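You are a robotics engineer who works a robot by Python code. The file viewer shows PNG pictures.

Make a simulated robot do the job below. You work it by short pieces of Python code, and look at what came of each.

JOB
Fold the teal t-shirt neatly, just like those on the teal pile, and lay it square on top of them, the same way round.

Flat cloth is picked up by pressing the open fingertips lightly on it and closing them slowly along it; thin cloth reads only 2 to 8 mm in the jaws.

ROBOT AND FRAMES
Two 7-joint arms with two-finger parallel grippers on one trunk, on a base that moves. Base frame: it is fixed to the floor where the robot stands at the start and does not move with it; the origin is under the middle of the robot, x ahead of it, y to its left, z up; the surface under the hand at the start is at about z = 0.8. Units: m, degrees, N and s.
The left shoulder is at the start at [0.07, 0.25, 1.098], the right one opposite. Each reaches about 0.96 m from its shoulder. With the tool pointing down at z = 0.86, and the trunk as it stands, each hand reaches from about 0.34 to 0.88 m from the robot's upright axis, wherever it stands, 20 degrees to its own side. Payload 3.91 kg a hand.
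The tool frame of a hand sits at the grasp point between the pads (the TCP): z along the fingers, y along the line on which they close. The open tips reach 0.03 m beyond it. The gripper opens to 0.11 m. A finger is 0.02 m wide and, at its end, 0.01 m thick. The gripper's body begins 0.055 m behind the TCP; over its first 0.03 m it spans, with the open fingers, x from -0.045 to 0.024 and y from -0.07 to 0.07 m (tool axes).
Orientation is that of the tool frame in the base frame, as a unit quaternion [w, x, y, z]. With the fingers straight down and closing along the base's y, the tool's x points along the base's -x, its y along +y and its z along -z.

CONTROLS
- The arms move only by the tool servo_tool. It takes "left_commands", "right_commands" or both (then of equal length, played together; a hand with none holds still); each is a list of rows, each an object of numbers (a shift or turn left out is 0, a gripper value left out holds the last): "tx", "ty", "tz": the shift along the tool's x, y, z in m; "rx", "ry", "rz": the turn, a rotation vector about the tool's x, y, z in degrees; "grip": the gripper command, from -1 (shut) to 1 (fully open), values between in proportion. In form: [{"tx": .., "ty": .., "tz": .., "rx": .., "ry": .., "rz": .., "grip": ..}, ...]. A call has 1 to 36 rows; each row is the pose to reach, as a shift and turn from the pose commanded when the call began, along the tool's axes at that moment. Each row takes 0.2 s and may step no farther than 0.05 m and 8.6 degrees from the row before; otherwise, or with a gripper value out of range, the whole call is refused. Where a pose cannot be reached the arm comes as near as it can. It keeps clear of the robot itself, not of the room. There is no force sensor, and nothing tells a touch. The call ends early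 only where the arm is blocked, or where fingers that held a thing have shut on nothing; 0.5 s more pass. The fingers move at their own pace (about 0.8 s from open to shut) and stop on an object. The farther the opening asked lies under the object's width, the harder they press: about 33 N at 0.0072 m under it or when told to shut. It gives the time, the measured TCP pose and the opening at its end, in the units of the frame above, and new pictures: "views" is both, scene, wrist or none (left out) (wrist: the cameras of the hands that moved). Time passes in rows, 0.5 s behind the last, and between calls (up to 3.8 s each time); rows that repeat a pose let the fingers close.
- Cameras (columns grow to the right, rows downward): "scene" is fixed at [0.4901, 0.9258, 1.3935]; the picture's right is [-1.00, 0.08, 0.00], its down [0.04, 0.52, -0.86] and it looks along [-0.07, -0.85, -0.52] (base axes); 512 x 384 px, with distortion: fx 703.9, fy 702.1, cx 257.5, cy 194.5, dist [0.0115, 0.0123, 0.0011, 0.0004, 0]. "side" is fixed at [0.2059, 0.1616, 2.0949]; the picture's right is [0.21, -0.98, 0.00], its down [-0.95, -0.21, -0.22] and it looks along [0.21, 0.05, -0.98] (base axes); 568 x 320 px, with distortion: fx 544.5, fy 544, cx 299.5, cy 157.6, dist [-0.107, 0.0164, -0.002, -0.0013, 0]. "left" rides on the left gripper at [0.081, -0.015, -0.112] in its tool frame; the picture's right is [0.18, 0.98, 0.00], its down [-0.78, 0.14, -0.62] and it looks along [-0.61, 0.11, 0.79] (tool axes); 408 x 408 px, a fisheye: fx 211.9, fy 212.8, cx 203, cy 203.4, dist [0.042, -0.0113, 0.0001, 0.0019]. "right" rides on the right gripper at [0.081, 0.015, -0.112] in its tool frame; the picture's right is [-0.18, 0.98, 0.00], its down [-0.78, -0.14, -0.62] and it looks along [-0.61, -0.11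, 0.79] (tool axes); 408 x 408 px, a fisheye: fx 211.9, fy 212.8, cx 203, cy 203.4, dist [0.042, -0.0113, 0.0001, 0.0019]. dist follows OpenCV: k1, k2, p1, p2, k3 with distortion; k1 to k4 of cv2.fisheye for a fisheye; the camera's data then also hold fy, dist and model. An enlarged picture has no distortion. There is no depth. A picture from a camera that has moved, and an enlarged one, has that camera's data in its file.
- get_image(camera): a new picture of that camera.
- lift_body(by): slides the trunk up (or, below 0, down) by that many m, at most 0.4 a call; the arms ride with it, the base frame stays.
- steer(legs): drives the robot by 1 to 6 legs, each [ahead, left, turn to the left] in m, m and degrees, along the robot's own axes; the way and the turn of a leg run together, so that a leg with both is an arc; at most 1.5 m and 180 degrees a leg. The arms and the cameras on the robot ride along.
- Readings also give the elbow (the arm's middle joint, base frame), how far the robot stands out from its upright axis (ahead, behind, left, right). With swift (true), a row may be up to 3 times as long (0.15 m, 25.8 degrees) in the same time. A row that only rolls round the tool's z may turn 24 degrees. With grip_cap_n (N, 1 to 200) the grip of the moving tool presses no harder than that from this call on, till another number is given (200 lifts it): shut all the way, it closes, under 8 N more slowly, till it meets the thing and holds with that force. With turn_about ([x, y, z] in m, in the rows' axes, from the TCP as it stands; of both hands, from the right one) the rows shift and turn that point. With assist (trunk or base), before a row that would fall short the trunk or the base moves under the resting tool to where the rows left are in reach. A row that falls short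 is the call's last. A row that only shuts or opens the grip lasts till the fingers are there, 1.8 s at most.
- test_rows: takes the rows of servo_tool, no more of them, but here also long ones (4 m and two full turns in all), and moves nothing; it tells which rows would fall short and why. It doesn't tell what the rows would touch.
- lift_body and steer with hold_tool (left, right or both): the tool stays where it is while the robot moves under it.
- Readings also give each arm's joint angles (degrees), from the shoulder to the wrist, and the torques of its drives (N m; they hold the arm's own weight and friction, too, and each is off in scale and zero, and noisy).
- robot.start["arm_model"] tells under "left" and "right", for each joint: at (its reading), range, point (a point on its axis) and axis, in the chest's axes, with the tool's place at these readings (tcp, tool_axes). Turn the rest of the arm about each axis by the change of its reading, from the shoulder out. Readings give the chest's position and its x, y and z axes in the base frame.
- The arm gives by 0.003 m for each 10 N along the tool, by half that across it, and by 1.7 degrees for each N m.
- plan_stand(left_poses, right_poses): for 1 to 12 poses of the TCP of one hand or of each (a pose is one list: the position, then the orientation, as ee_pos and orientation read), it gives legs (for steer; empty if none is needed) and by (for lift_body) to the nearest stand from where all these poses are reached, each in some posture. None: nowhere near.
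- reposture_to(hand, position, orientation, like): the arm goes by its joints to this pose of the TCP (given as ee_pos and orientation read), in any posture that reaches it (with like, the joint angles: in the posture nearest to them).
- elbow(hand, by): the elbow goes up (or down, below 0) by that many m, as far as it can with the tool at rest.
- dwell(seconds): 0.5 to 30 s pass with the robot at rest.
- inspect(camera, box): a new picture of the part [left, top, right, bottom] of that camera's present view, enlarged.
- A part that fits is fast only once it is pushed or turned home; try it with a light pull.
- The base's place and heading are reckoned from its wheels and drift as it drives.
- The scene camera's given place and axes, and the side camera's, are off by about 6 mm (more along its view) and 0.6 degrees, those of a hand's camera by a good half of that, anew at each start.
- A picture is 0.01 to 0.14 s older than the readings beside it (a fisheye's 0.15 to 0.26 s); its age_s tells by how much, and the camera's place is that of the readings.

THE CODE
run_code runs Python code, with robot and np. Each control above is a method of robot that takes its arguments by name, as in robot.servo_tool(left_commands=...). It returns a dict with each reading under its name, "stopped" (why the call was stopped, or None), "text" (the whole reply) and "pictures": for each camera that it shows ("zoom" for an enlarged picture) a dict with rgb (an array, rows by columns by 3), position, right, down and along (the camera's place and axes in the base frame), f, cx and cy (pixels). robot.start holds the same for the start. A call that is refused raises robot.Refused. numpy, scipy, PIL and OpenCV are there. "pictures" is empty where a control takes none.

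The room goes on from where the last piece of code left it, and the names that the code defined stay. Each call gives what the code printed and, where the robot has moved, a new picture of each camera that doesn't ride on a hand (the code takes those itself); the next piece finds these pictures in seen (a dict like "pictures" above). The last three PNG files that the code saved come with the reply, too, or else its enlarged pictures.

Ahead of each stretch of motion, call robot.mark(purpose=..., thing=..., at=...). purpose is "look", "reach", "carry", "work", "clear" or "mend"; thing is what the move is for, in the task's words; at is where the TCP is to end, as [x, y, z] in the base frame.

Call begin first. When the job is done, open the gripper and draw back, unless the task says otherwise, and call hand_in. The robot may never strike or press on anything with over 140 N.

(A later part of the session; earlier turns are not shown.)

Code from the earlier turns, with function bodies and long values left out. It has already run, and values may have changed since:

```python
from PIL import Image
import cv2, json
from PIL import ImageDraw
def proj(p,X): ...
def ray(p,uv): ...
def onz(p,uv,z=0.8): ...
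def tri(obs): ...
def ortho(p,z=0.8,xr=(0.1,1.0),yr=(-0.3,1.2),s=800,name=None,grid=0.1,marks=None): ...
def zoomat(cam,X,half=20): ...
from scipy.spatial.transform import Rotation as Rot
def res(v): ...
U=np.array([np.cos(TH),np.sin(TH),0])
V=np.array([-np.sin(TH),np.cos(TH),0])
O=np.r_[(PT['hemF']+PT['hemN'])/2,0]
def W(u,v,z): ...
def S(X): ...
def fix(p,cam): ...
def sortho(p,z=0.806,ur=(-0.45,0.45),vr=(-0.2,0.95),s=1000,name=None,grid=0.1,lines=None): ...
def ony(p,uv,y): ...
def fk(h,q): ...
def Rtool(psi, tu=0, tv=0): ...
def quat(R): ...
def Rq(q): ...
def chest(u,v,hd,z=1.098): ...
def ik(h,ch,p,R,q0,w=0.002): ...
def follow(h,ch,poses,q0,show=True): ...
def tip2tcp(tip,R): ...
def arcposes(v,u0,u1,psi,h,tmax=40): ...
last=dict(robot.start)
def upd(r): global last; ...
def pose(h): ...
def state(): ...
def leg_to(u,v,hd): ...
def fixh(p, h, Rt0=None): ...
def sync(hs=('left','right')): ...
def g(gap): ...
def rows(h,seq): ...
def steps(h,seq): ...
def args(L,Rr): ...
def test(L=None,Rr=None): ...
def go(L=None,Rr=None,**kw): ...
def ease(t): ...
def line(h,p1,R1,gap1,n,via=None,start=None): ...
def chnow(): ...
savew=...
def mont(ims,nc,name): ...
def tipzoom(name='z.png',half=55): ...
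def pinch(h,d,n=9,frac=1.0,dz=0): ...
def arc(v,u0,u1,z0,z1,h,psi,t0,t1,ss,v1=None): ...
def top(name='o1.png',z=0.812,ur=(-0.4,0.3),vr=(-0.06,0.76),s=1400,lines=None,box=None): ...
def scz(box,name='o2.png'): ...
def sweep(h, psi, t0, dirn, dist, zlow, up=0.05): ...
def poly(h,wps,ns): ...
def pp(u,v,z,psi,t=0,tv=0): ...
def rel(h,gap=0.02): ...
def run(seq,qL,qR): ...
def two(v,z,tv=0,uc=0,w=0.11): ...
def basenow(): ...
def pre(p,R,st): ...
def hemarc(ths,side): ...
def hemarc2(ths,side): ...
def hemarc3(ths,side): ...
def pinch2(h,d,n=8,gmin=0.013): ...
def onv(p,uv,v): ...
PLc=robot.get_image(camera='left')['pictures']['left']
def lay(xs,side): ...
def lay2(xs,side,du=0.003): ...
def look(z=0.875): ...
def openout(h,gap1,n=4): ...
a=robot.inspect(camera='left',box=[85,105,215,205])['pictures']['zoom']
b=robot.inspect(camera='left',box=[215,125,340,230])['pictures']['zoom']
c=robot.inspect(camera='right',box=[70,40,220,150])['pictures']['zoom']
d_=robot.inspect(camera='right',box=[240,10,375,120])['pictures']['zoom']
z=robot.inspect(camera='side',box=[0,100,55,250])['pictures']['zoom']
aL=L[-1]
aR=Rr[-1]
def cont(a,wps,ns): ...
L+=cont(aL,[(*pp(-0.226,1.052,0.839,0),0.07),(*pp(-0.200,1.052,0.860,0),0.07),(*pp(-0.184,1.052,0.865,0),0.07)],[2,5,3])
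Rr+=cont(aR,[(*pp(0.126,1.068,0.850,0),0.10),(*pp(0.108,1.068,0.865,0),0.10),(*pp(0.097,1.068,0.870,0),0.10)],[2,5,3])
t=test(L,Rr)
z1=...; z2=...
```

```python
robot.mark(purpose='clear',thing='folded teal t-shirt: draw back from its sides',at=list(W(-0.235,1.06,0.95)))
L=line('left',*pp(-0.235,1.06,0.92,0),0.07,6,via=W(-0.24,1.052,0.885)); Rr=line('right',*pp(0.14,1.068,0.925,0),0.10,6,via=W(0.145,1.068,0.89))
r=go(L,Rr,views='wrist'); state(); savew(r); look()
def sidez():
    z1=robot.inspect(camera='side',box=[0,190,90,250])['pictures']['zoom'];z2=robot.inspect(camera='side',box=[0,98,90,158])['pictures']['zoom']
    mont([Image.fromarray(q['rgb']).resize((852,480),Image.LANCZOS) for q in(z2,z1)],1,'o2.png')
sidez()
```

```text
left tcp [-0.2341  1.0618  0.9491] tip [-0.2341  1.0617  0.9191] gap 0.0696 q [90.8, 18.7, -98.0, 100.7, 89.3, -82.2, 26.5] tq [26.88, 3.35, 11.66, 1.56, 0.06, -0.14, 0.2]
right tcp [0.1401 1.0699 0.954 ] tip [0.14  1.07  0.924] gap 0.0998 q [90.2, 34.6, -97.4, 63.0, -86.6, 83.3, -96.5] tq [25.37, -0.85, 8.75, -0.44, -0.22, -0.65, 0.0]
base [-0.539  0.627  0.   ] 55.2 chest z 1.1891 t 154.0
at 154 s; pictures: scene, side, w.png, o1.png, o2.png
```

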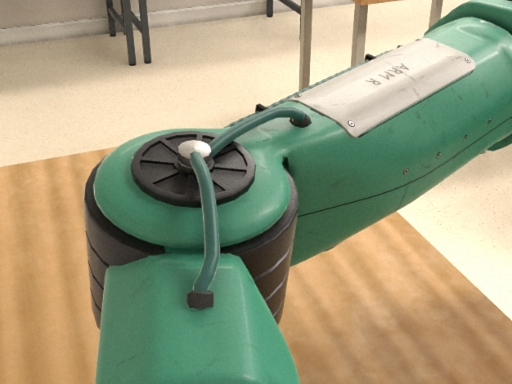

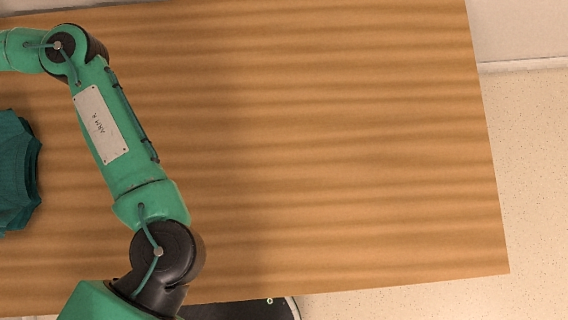

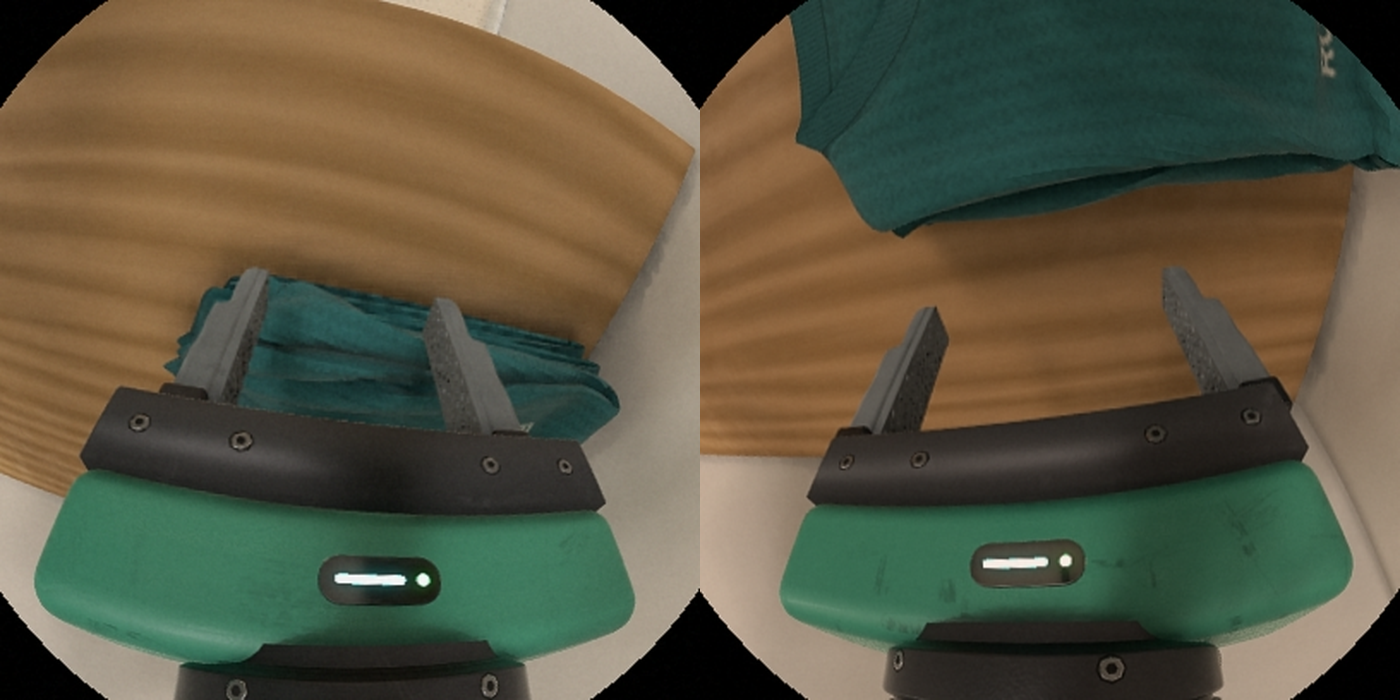

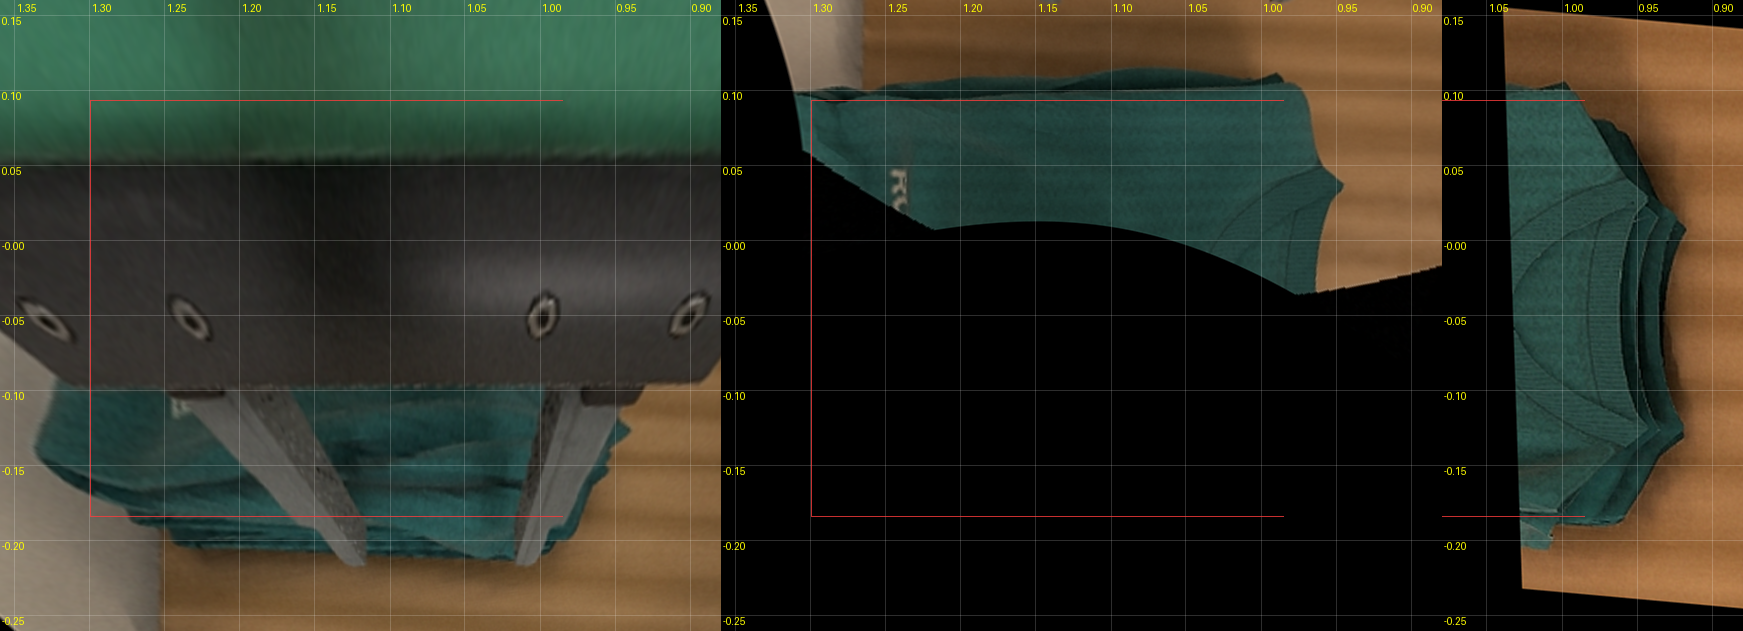

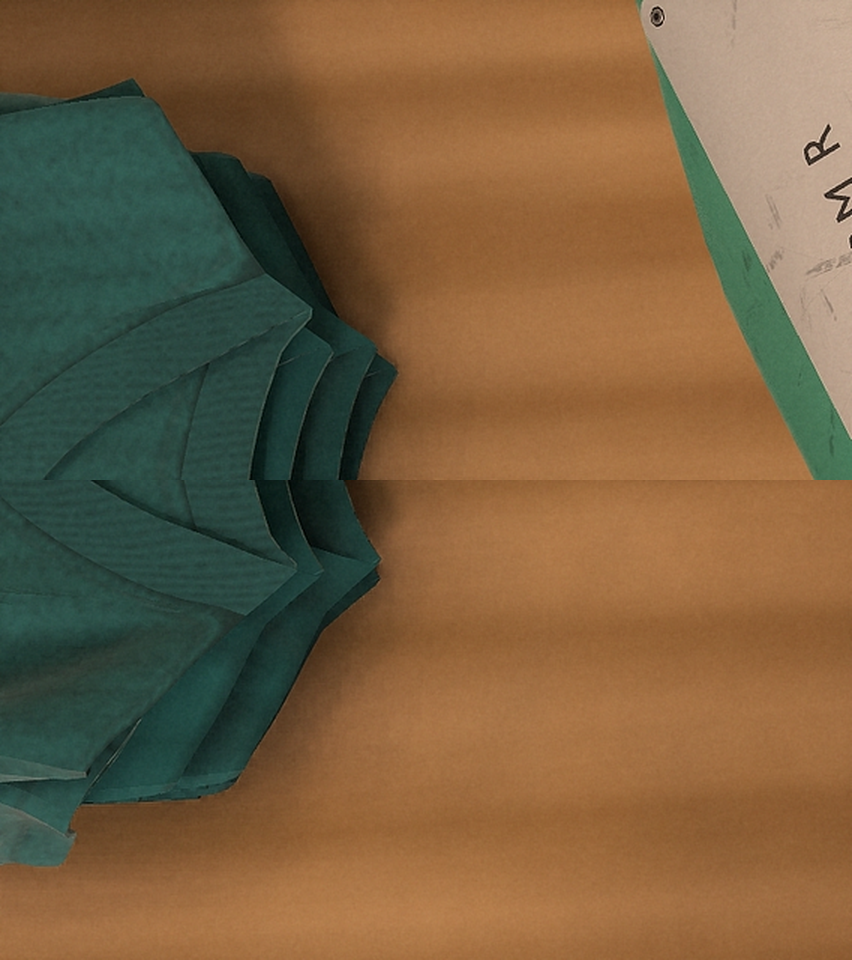

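```python
a=robot.inspect(camera='left',box=[90,140,235,260])['pictures']['zoom']; b=robot.inspect(camera='left',box=[225,150,370,270])['pictures']['zoom']
mont([Image.fromarray(q['rgb']).resize((800,800),Image.LANCZOS) for q in(a,b)],2,'z.png')
zs=robot.inspect(camera='side',box=[0,180,100,250])['pictures']['zoom']
ims=[]
for z in (0.875,0.90):
    ims+=[sortho(fixh(a,'left'),z=z,ur=(-0.23,-0.10),vr=(0.92,1.10),s=3500,grid=0.02),sortho(fix(zs,'side'),z=z,ur=(-0.23,-0.10),vr=(0.92,1.10),s=3500,grid=0.02)]
mont(ims,2,'o1.png'); print(S(a['position']))
```

```text
[-0.31483036  1.04671366  1.0613    ]
at 154 s; pictures: z.png, o1.png
```

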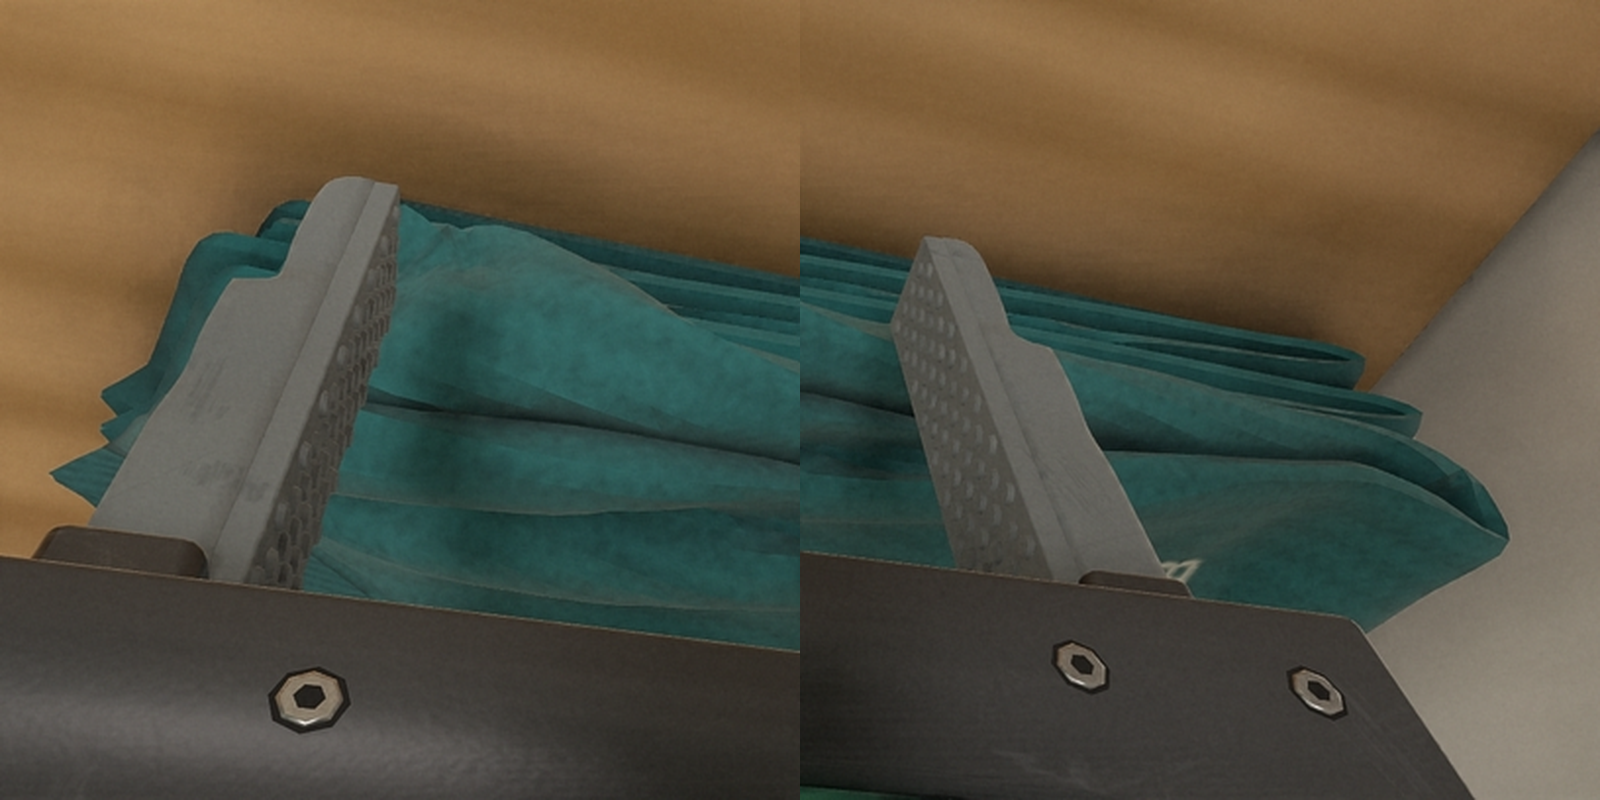

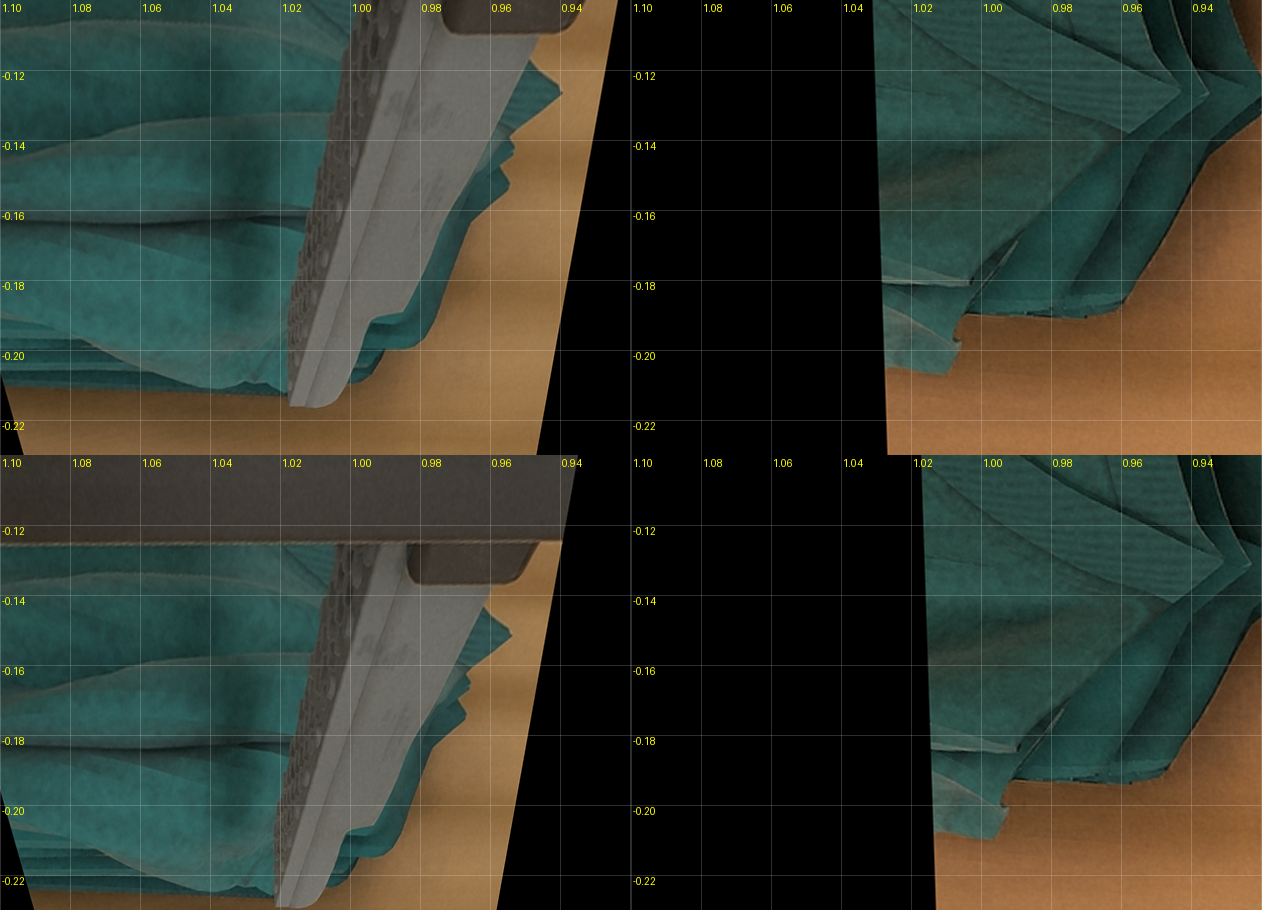

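```python
ch=chnow(); q=np.array(last['left_joint angles'])
for psi in (90,-90):
    print(psi)
    follow('left',ch,[pp(-0.24,1.05,0.93,psi*0.3,15),pp(-0.24,1.04,0.93,psi*0.7,40),pp(-0.23,1.03,0.925,psi,62),pp(-0.2,1.03,0.905,psi,62),pp(-0.13,1.03,0.895,psi,62)],q)
```

```text
90
l [-0.25  1.05  0.96] [ 87.  27. -94. 112.  78. -73.  59.] 0.0 0.0 elb [-0.63  1.22  1.17]
l [-0.26  1.04  0.95] [ 68.  37. -82. 125.  51. -61.  98.] 0.0 0.0 elb [-0.71  1.21  1.07]
l [-0.26  1.03  0.94] [ 43.  39. -67. 127.  29. -45. 120.] 0.0 0.0 elb [-0.77  1.15  0.96]
l [-0.23  1.03  0.92] [ 43.  35. -68. 122.  27. -44. 119.] 0.0 0.0 elb [-0.74  1.14  0.95]
l [-0.16  1.03  0.91] [ 46.  25. -70. 111.  27. -43. 118.] 0.0 0.0 elb [-0.67  1.14  0.94]
-90
l [-0.25  1.05  0.96] [ 90.  27. -97. 112.  79. -70.   5.] 0.0 0.0 elb [-0.62  1.22  1.19]
l [-0.26  1.04  0.95] [  86.   37. -102.  125.   51.  -49.  -17.] 0.0 0.0 elb [-0.7   1.23  1.16]
l [-0.26  1.03  0.94] [ 72.  42. -99. 127.  13. -36. -26.] 0.0 0.0 elb [-0.74  1.21  1.09]
l [-0.23  1.03  0.92] [ 70.  38. -99. 122.  11. -36. -26.] 0.0 0.0 elb [-0.71  1.21  1.07]
l [-0.16  1.03  0.91] [ 71.  28. -98. 111.  14. -35. -26.] 0.0 0.0 elb [-0.64  1.2   1.07]
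at 154 s; pictures: none, as the robot has not moved
```

```python
q_=fixh(PLc,'left')
Image.fromarray(PLc['rgb'][0:110,290:408]).resize((944,880),Image.LANCZOS).save('o1.png')
for uv in [(339,27),(343,20),(345,15)]:
    print(uv,S(onz(q_,uv,0.0)).round(2),onv(q_,uv,1.34).round(2))
pl=robot.get_image(camera='left')['pictures']['left']
def wallview(p,name):
    us=np.arange(0.0,-1.2,-1/600); zs=np.arange(1.4,0,-1/600); UU,ZZ_=np.meshgrid(us,zs)
    X=O+UU[...,None]*U+1.35*V+ZZ_[...,None]*np.array([0,0,1.]); uv=proj(fixh(p,'left'),X).astype(np.float32)
    I=Image.fromarray(cv2.remap(p['rgb'],uv[...,0],uv[...,1],cv2.INTER_CUBIC)); d=ImageDraw.Draw(I)
    for u in np.arange(0,-1.2,-0.1): d.text((-u*600,2),f'{u:.1f}',fill=(255,255,0))
    for z in np.arange(1.4,0,-0.1): d.text((2,(1.4-z)*600),f'{z:.1f}',fill=(255,255,0))
    return I
mont([wallview(PLc,''),wallview(pl,'')],2,'o2.png')
```

```text
(339, 27) [-0.68  1.37  0.  ] [-0.67  1.34  0.04]
(343, 20) [-0.75  1.39  0.  ] [-0.72  1.34  0.06]
(345, 15) [-0.79  1.39  0.  ] [-0.76  1.34  0.06]
at 154 s; pictures: o1.png, o2.png
```

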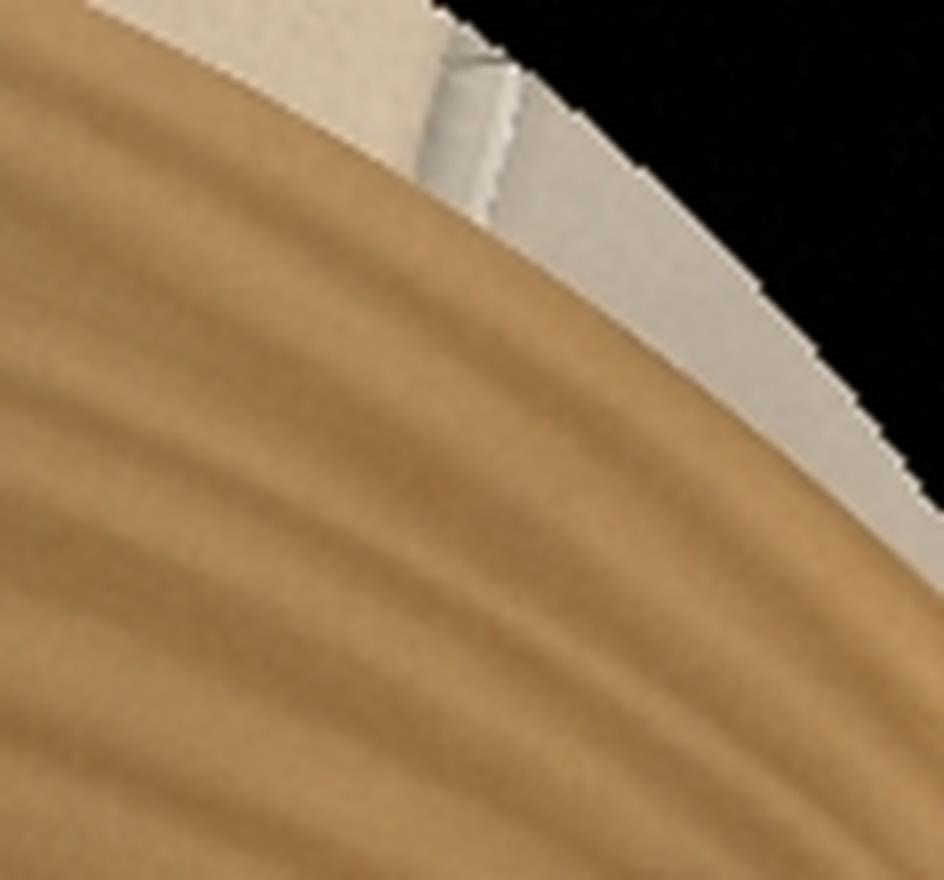

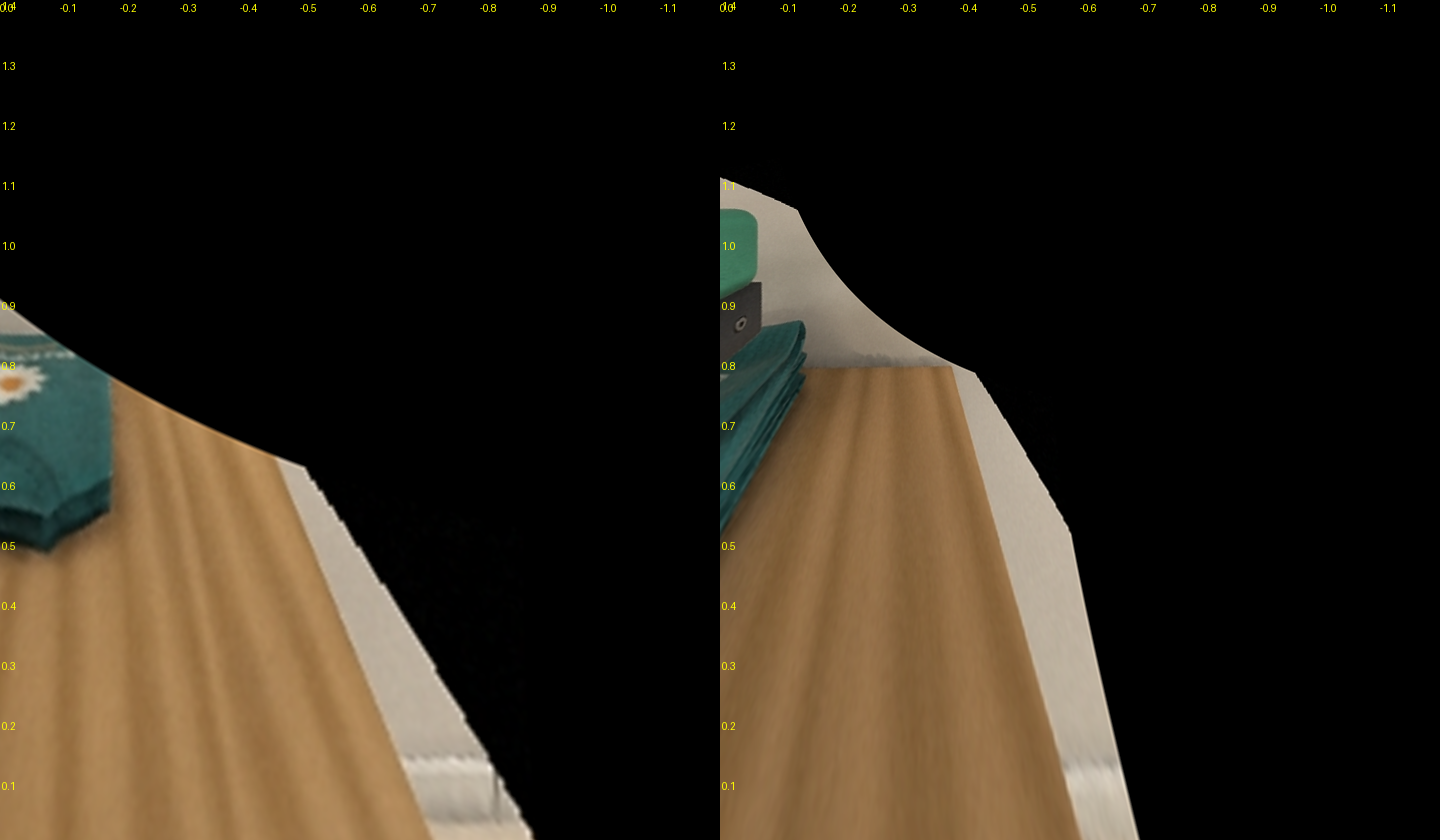

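```python
def fpose(u,v,z,t=62,gap=0.045):
    R=Rtool(90,t); n=U*np.cos(np.radians(t))+np.array([0,0,np.sin(np.radians(t))])
    return tip2tcp(W(u,v,z)+n*(gap/2+0.005),R),R,gap
robot.mark(purpose='mend',thing='folded teal t-shirt: tuck the near lower flap back under',at=list(fpose(-0.215,1.035,0.905)[0]))
L=line('left',*fpose(-0.215,1.035,0.905),17,via=W(-0.25,1.03,0.965))
t=test(L,None)
if 'short' not in t['text']:
    r=go(L[:9],None); el=S(np.array(last['left_elbow'])); print(el)
    if el[1]<1.24 and not r['stopped']:
        r=go(L[9:],None,views='wrist'); state(); print(S(np.array(last['left_elbow']))); savew(r)
        def lz(half=95):
            p,R=pose('left'); z=zoomat('left',p+0.035*R[:,2],half=half); Image.fromarray(z['rgb']).resize((900,900),Image.LANCZOS).save('z.png'); return z
        lz(); sidez()
```

```text
steps (np.float64(0.003), np.float64(7.7)) None
every row is in reach
[-0.68800841  1.22008663  1.1192    ]
left tcp [-0.2286  1.0364  0.9427] tip [-0.2021  1.0364  0.9287] gap 0.0455 q [49.8, 36.8, -72.4, 123.7, 28.2, -44.1, 124.9] tq [19.69, 5.91, 10.34, 7.2, -0.46, 0.73, 0.13]
right tcp [0.1396 1.07   0.9541] tip [0.1396 1.07   0.9241] gap 0.0998 q [90.2, 34.5, -97.4, 62.9, -86.6, 83.3, -96.6] tq [25.57, -1.01, 8.48, -1.01, -0.14, -0.7, -0.09]
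base [-0.539  0.627  0.   ] 55.2 chest z 1.1892 t 158.4
[-0.74074557  1.16563581  0.9801    ]
at 158 s; pictures: scene, side, w.png, z.png, o2.png
```

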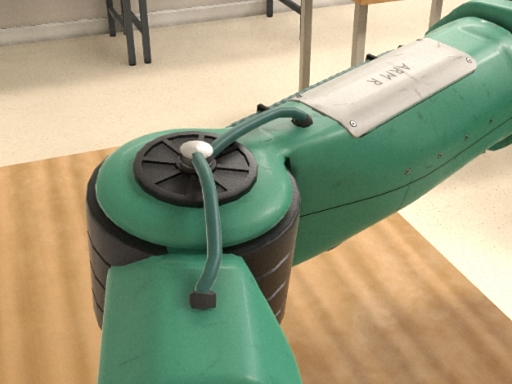

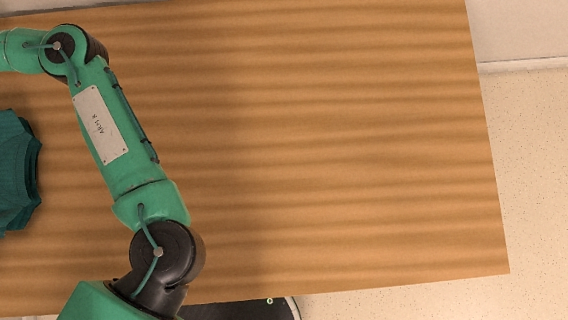

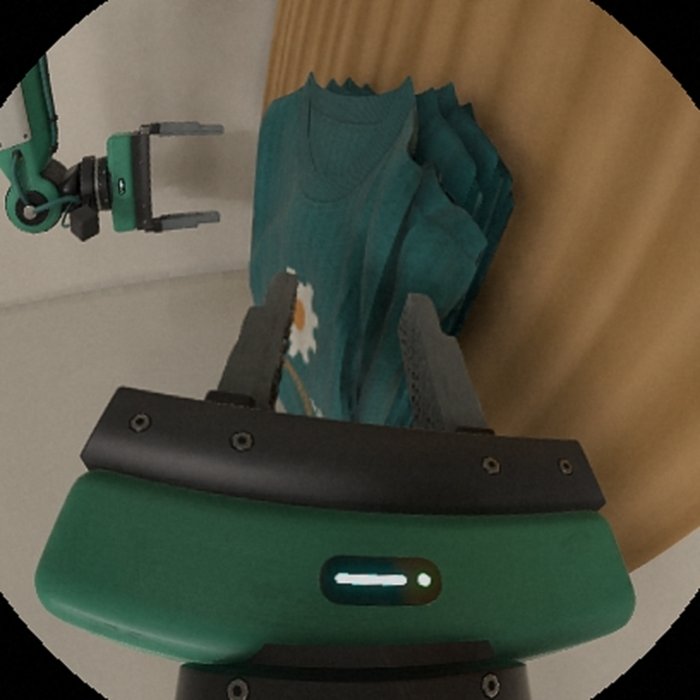

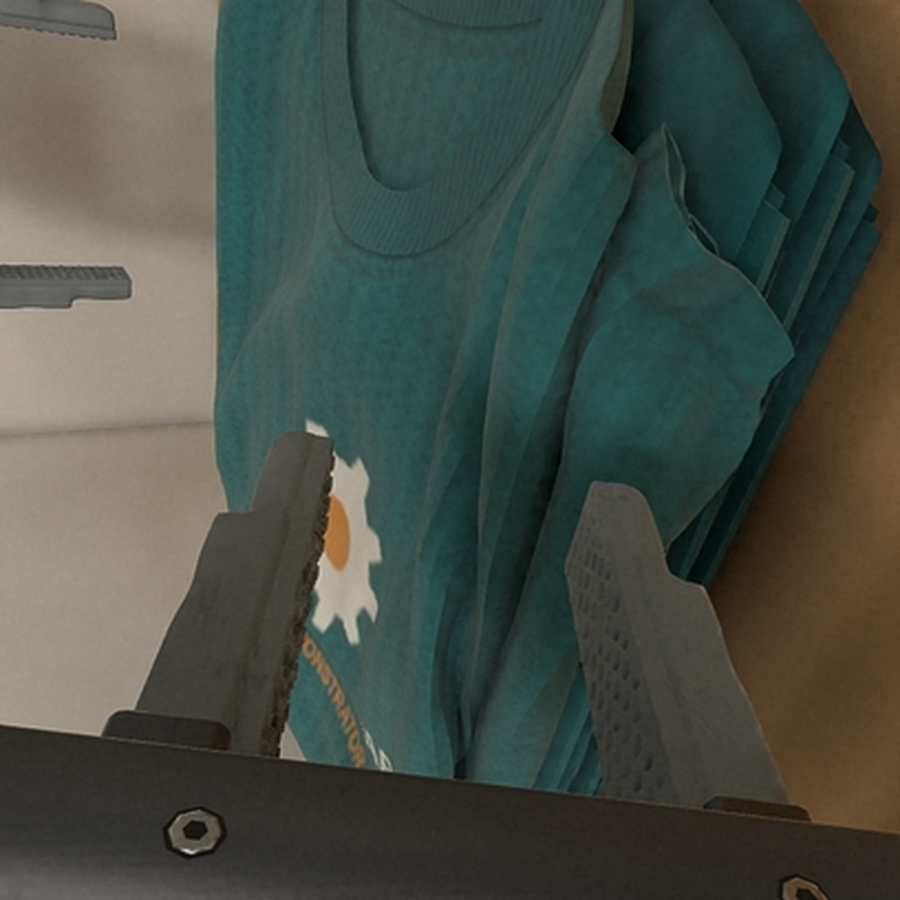

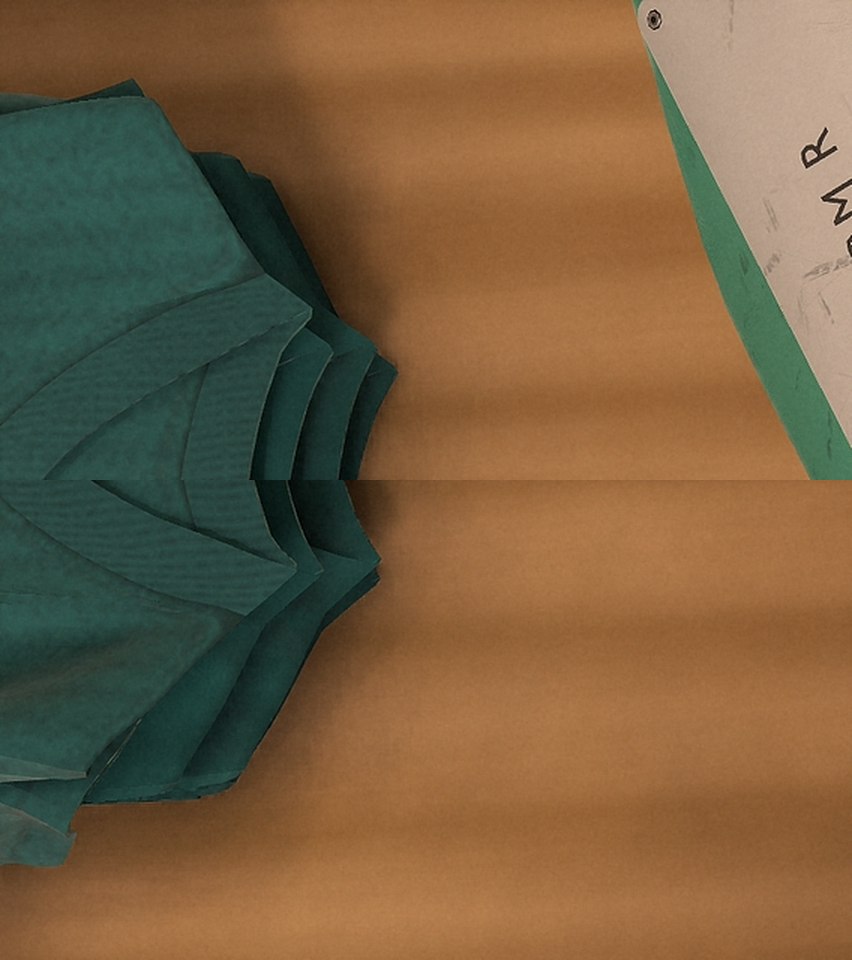

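```python
L=poly('left',[fpose(-0.207,1.035,0.890),fpose(-0.194,1.035,0.882),fpose(-0.170,1.035,0.878)],[2,2,4])
r=go(L,None,views='wrist'); state(); lz(); sidez()
```

```text
left tcp [-0.1831  1.0372  0.9158] tip [-0.1566  1.0372  0.9017] gap 0.0455 q [49.6, 30.5, -73.9, 115.6, 26.3, -42.2, 123.9] tq [21.14, 5.06, 10.08, 7.7, -0.22, 0.82, 0.26]
right tcp [0.1399 1.07   0.9537] tip [0.1398 1.07   0.9237] gap 0.0998 q [90.2, 34.5, -97.4, 62.9, -86.6, 83.3, -96.6] tq [25.77, 0.63, 8.48, -0.32, -0.1, -0.65, 0.06]
base [-0.539  0.627  0.   ] 55.2 chest z 1.1885 t 160.3
at 161 s; pictures: scene, side, z.png, o2.png
```

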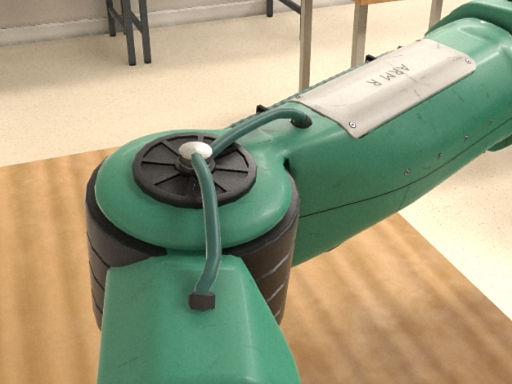

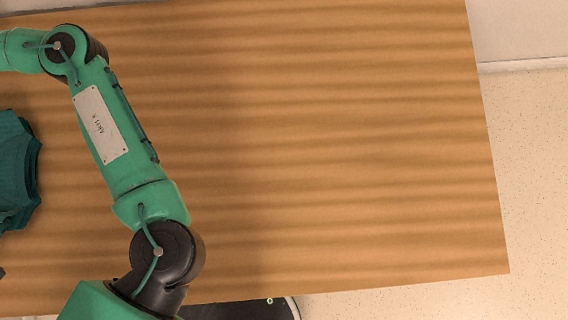

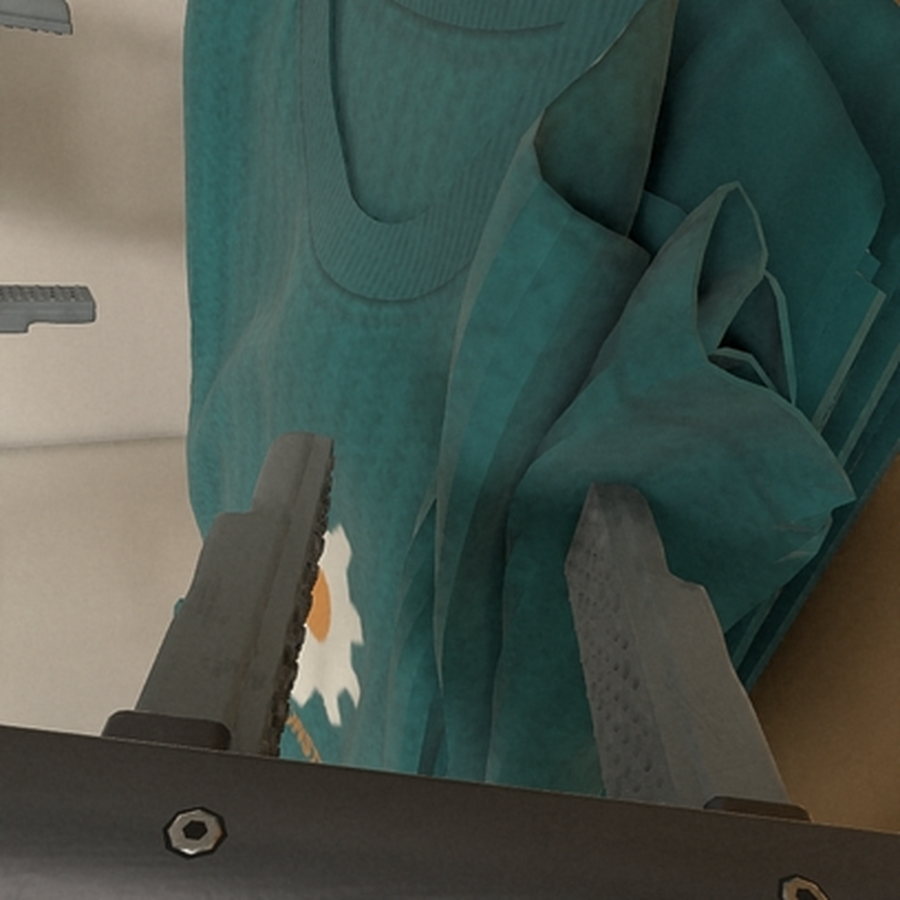

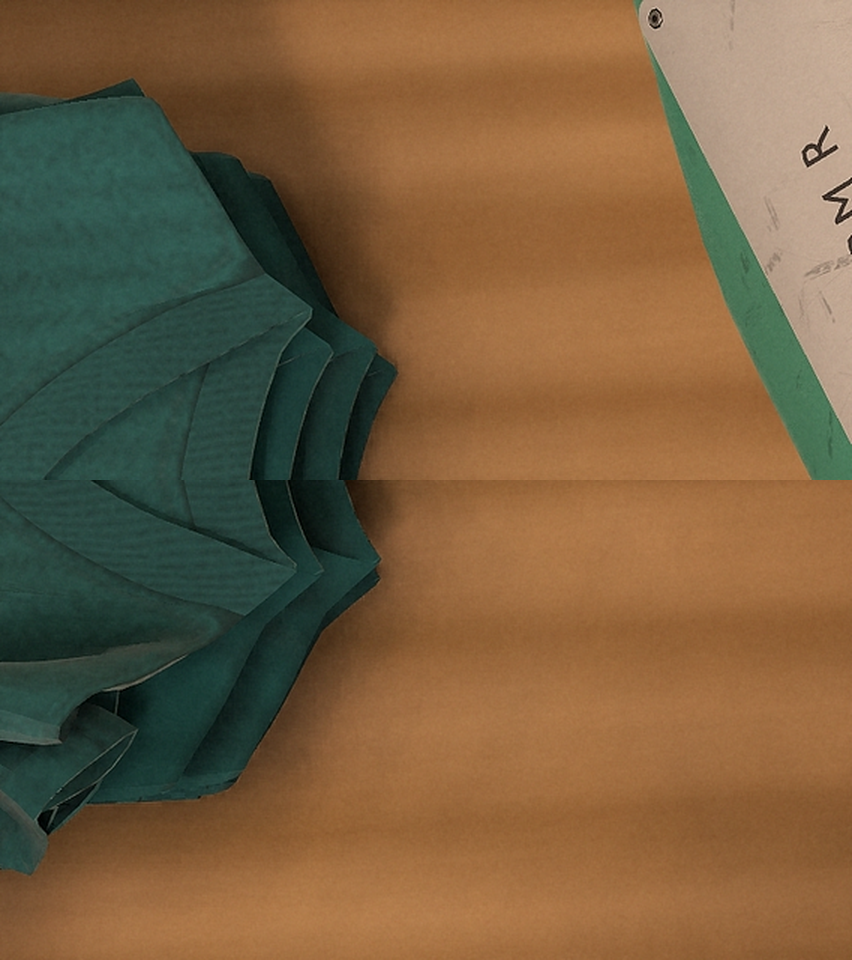

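```python
zl=robot.inspect(camera='left',box=[215,60,335,200])['pictures']['zoom']
zs=robot.inspect(camera='side',box=[0,200,40,245])['pictures']['zoom']
print(zs['rgb'].shape,zs['f'],zs['cx'],zs['cy'],S(zl['position']))
A_=Image.fromarray(zl['rgb']).resize((1020,1020),Image.LANCZOS); B_=Image.fromarray(zs['rgb']).resize((1704,960),Image.LANCZOS)
A_.save('z.png'); B_.save('o2.png')
```

```text
(319, 568, 3) 3679.3 2123.3 -295.9 [-0.27542178  0.95488353  0.9817    ]
at 161 s; pictures: z.png, o2.png
```

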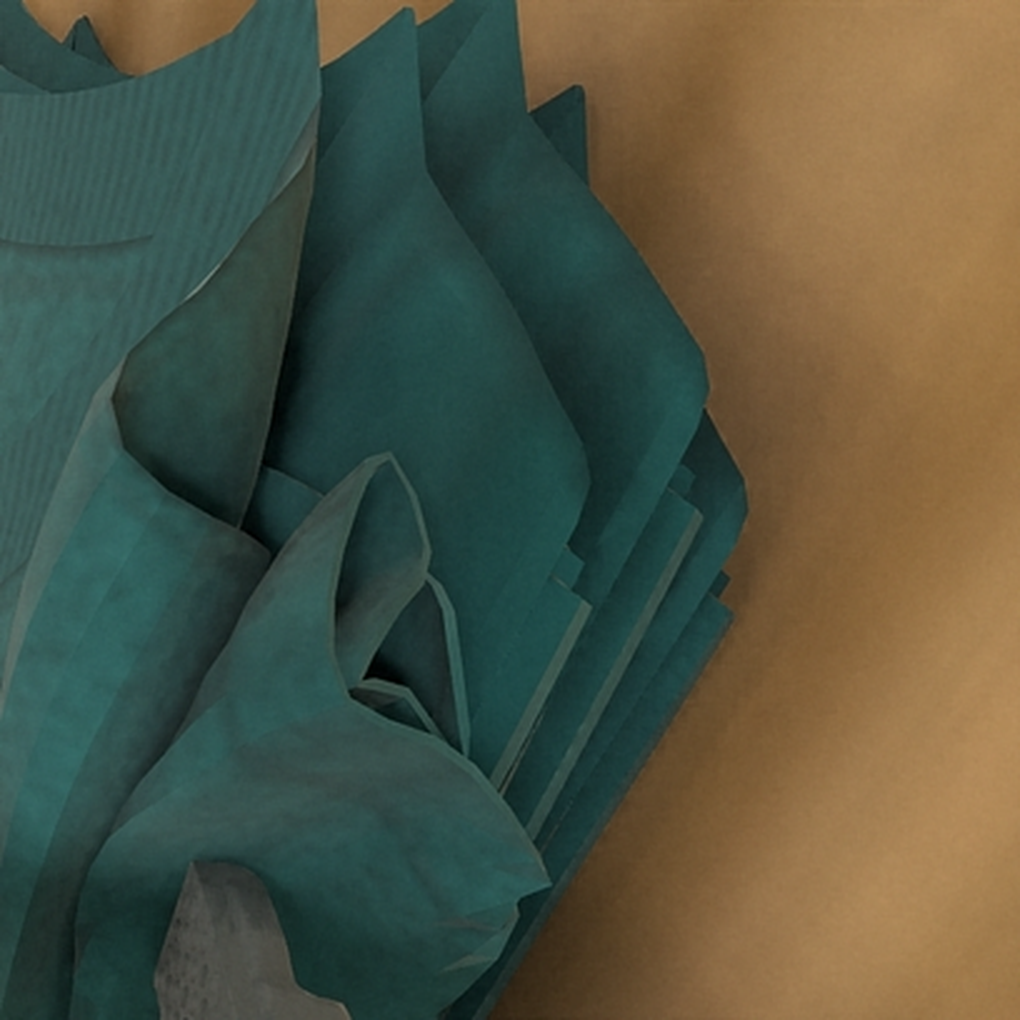

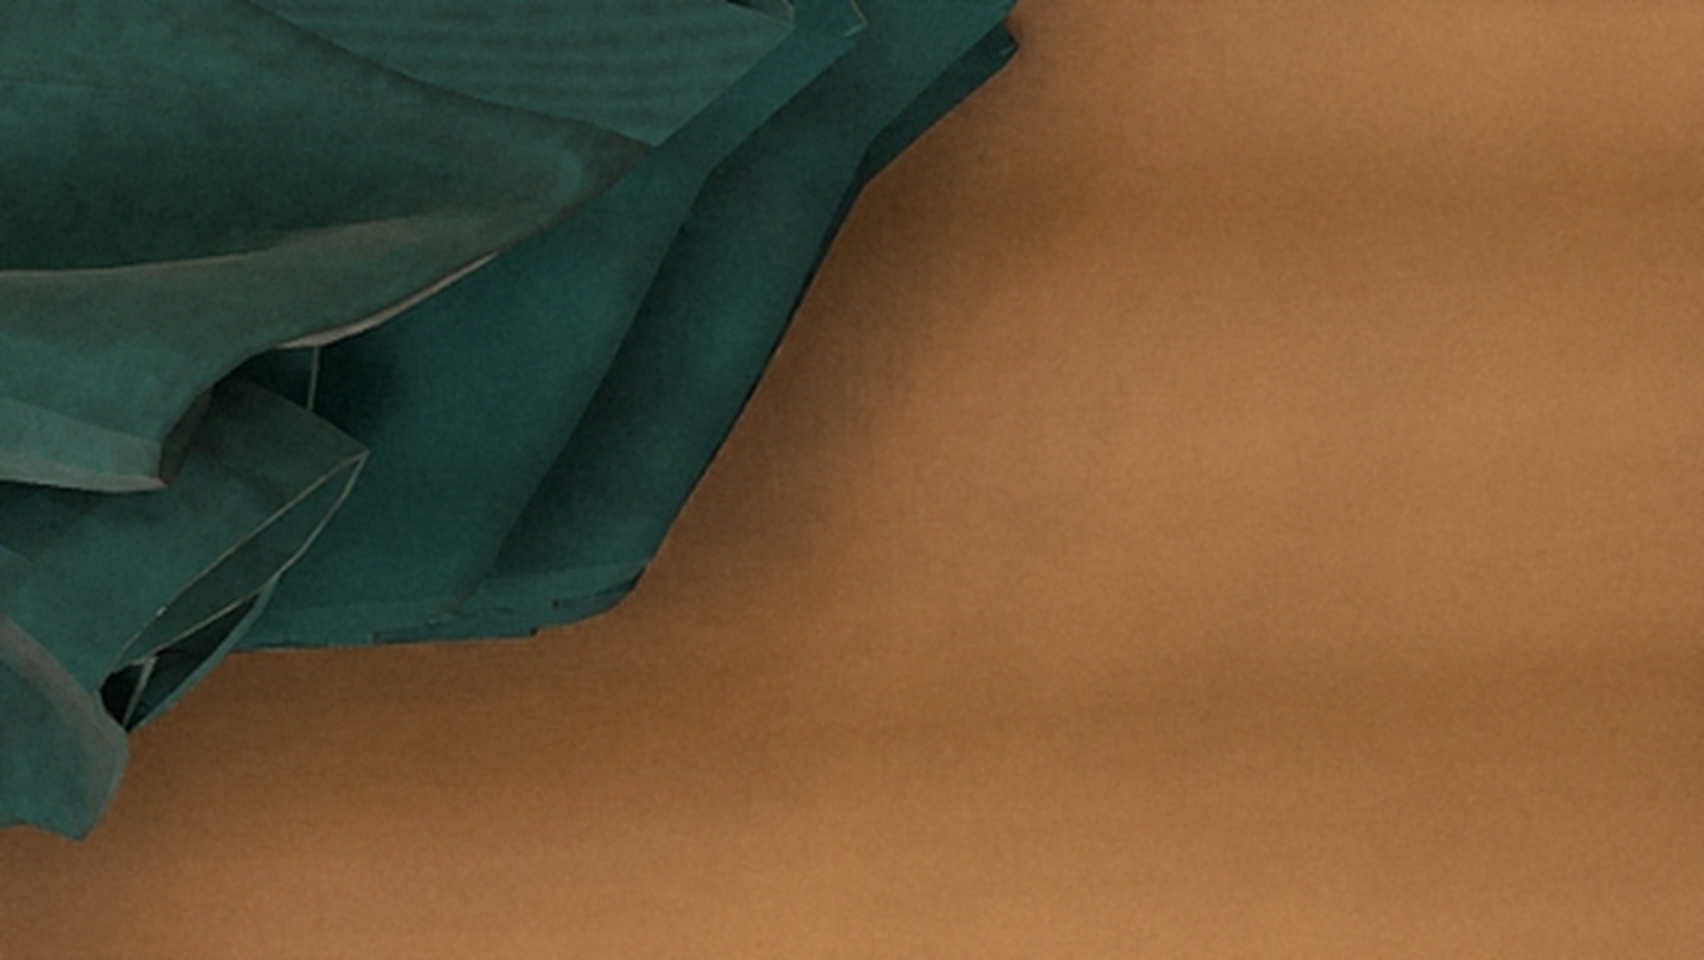

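```python
for nm,(a_,b_) in {'seam corner':((388,454),(367,455)),'bulge':((550,888),(80,838)),'upper shoulder':((113,400),(165,488)),'flap mid':((350,692),(100,690)),'pile shoulder':((585,490),(470,600))}.items():
    X,e=tri([(fixh(zl,'left'),(a_[0]/2.5,a_[1]/2.5)),(fix(zs,'side'),(b_[0]/3,b_[1]/3.009))]); print(nm,S(X).round(3),e)
```

```text
seam corner [-0.172  0.981  0.877] [np.float64(0.0063), np.float64(0.0063)]
bulge [-0.209  1.018  0.863] [np.float64(0.0063), np.float64(0.0063)]
upper shoulder [-0.179  0.979  0.919] [np.float64(0.0069), np.float64(0.0069)]
flap mid [-0.197  0.999  0.895] [np.float64(0.0065), np.float64(0.0065)]
pile shoulder [-0.188  0.979  0.862] [np.float64(0.0053), np.float64(0.0053)]
at 161 s; pictures: none, as the robot has not moved
```

```python
def Rg(gam,t,rho=0):
    return Rot.from_rotvec([0,0,np.radians(gam)]).as_matrix()@Rtool(90,t)@Rot.from_rotvec([0,0,np.radians(rho)]).as_matrix()
def gp_(u,v,z,gam,t,rho=0):
    R=Rg(gam,t,rho); return tip2tcp(W(u,v,z),R),R
R=Rg(90,72,30); print('z',(R[:,2]@U).round(2),(R[:,2]@V).round(2),R[2,2].round(2),'y',(R[:,1]@U).round(2),R[2,1].round(2),'x',(R[:,0]@U).round(2),R[2,0].round(2))
ch=chnow(); q=np.array(last['left_joint angles'])
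for rho in (0,-30):
    follow('left',ch,[gp_(-0.23,1.02,0.93,0,62),gp_(-0.22,0.98,0.92,30,66,rho/3),gp_(-0.2,0.96,0.91,60,70,rho*2/3),gp_(-0.185,0.95,0.895,80,72,rho),gp_(-0.18,1.0,0.885,80,72,rho),gp_(-0.09,1.0,0.878,80,72)],q)
```

```text
z 0.0 0.95 -0.31 y -0.5 -0.82 x 0.87 -0.48
l [-0.26  1.02  0.94] [ 48.  40. -72. 129.  26. -45. 126.] 0.0 0.0 elb [-0.76  1.16  0.98]
l [-0.24  0.97  0.93] [ 31.  20. -73. 131. -17. -79. 146.] 0.0 0.0 elb [-0.68  1.06  0.87]
l [-0.21  0.94  0.92] [  27.    1.  -78.  115.  -45. -104.  156.] 0.0 0.0 elb [-0.58  0.97  0.83]
l [-0.19  0.92  0.9 ] [  22.  -12.  -74.   98.  -59. -112.  161.] 0.0 0.0 elb [-0.53  0.89  0.83]
l [-0.18  0.97  0.89] [  24.   -8.  -70.   97.  -56. -107.  162.] 0.0 0.0 elb [-0.54  0.92  0.83]
l [-0.09  0.97  0.89] [  29.  -19.  -67.   78.  -54. -102.  168.] 0.0 0.0 elb [-0.47  0.9   0.87]
l [-0.26  1.02  0.94] [ 48.  40. -72. 129.  26. -45. 126.] 0.0 0.0 elb [-0.76  1.16  0.98]
l [-0.24  0.97  0.93] [ 28.  19. -69. 131. -18. -78. 152.] 0.0 0.0 elb [-0.69  1.04  0.85]
l [-0.21  0.94  0.92] [ 17.  -2. -71. 115. -52. -96. 169.] 0.0 0.0 elb [-0.6   0.91  0.81]
l [-0.19  0.92  0.9 ] [ -1. -20. -57. 106. -77. -87. 169.] 0.03 8.0 elb [-0.57  0.74  0.82]
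l [-0.18  0.97  0.89] [ -0. -20. -50. 104. -74. -81. 169.] 0.026 7.3 elb [-0.57  0.75  0.82]
l [-0.09  0.97  0.89] [ 26. -20. -65.  78. -58. -99. 166.] 0.0 0.0 elb [-0.48  0.88  0.86]
at 161 s; pictures: none, as the robot has not moved
```

```python
robot.mark(purpose='mend',thing='folded teal t-shirt: reach for the near lower flap\'s hem corner',at=list(gp_(-0.215,0.945,0.91,45,60)[0]))
L=poly('left',[fpose(-0.195,1.035,0.884),fpose(-0.222,1.03,0.896)],[2,2])
L+=line('left',*gp_(-0.215,0.945,0.912,45,60),0.035,9,via=W(-0.265,0.97,0.935),start=L[-1])
ch=chnow(); follow('left',ch,[x[:2] for x in L[3::3]],np.array(last['left_joint angles']))
t=test(L,None)
if 'short' not in t['text']:
    r=go(L,None,views='wrist'); state(); print(S(np.array(last['left_elbow']))); savew(r)
    zl=zoomat('left',W(-0.18,0.99,0.88),half=62); zs=robot.inspect(camera='side',box=[0,200,40,245])['pictures']['zoom']
    Image.fromarray(zl['rgb']).resize((1020,1020),Image.LANCZOS).save('z.png'); Image.fromarray(zs['rgb']).resize((1704,960),Image.LANCZOS).save('o2.png')
```

```text
l [-0.24  1.03  0.93] [ 48.  38. -73. 124.  27. -43. 125.] 0.0 0.0 elb [-0.75  1.16  0.98]
l [-0.25  1.    0.93] [ 40.  31. -70. 131.   8. -63. 137.] 0.0 0.0 elb [-0.73  1.12  0.92]
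l [-0.25  0.95  0.93] [ 33.  17. -73. 131. -13. -87. 146.] 0.0 0.0 elb [-0.66  1.06  0.87]
l [-0.23  0.93  0.93] [  30.    7.  -77.  126.  -25. -101.  151.] 0.0 0.0 elb [-0.61  1.01  0.85]
steps (np.float64(0.015), np.float64(6.2)) None
every row is in reach
left tcp [-0.233   0.9278  0.9262] tip [-0.2146  0.9462  0.9112] gap 0.0365 q [26.3, 5.6, -73.9, 125.6, -27.7, -99.3, 146.9] tq [13.97, -2.1, 6.08, 8.84, -0.72, 0.65, 0.24]
right tcp [0.1403 1.0694 0.9541] tip [0.1403 1.0695 0.9241] gap 0.0998 q [90.2, 34.4, -97.4, 62.7, -86.6, 83.4, -96.7] tq [25.06, -1.0, 9.04, -0.59, -0.09, -0.82, 0.02]
base [-0.539  0.627  0.   ] 55.2 chest z 1.1887 t 163.6
[-0.61629271  0.98720452  0.8329    ]
at 164 s; pictures: scene, side, w.png, z.png, o2.png
```

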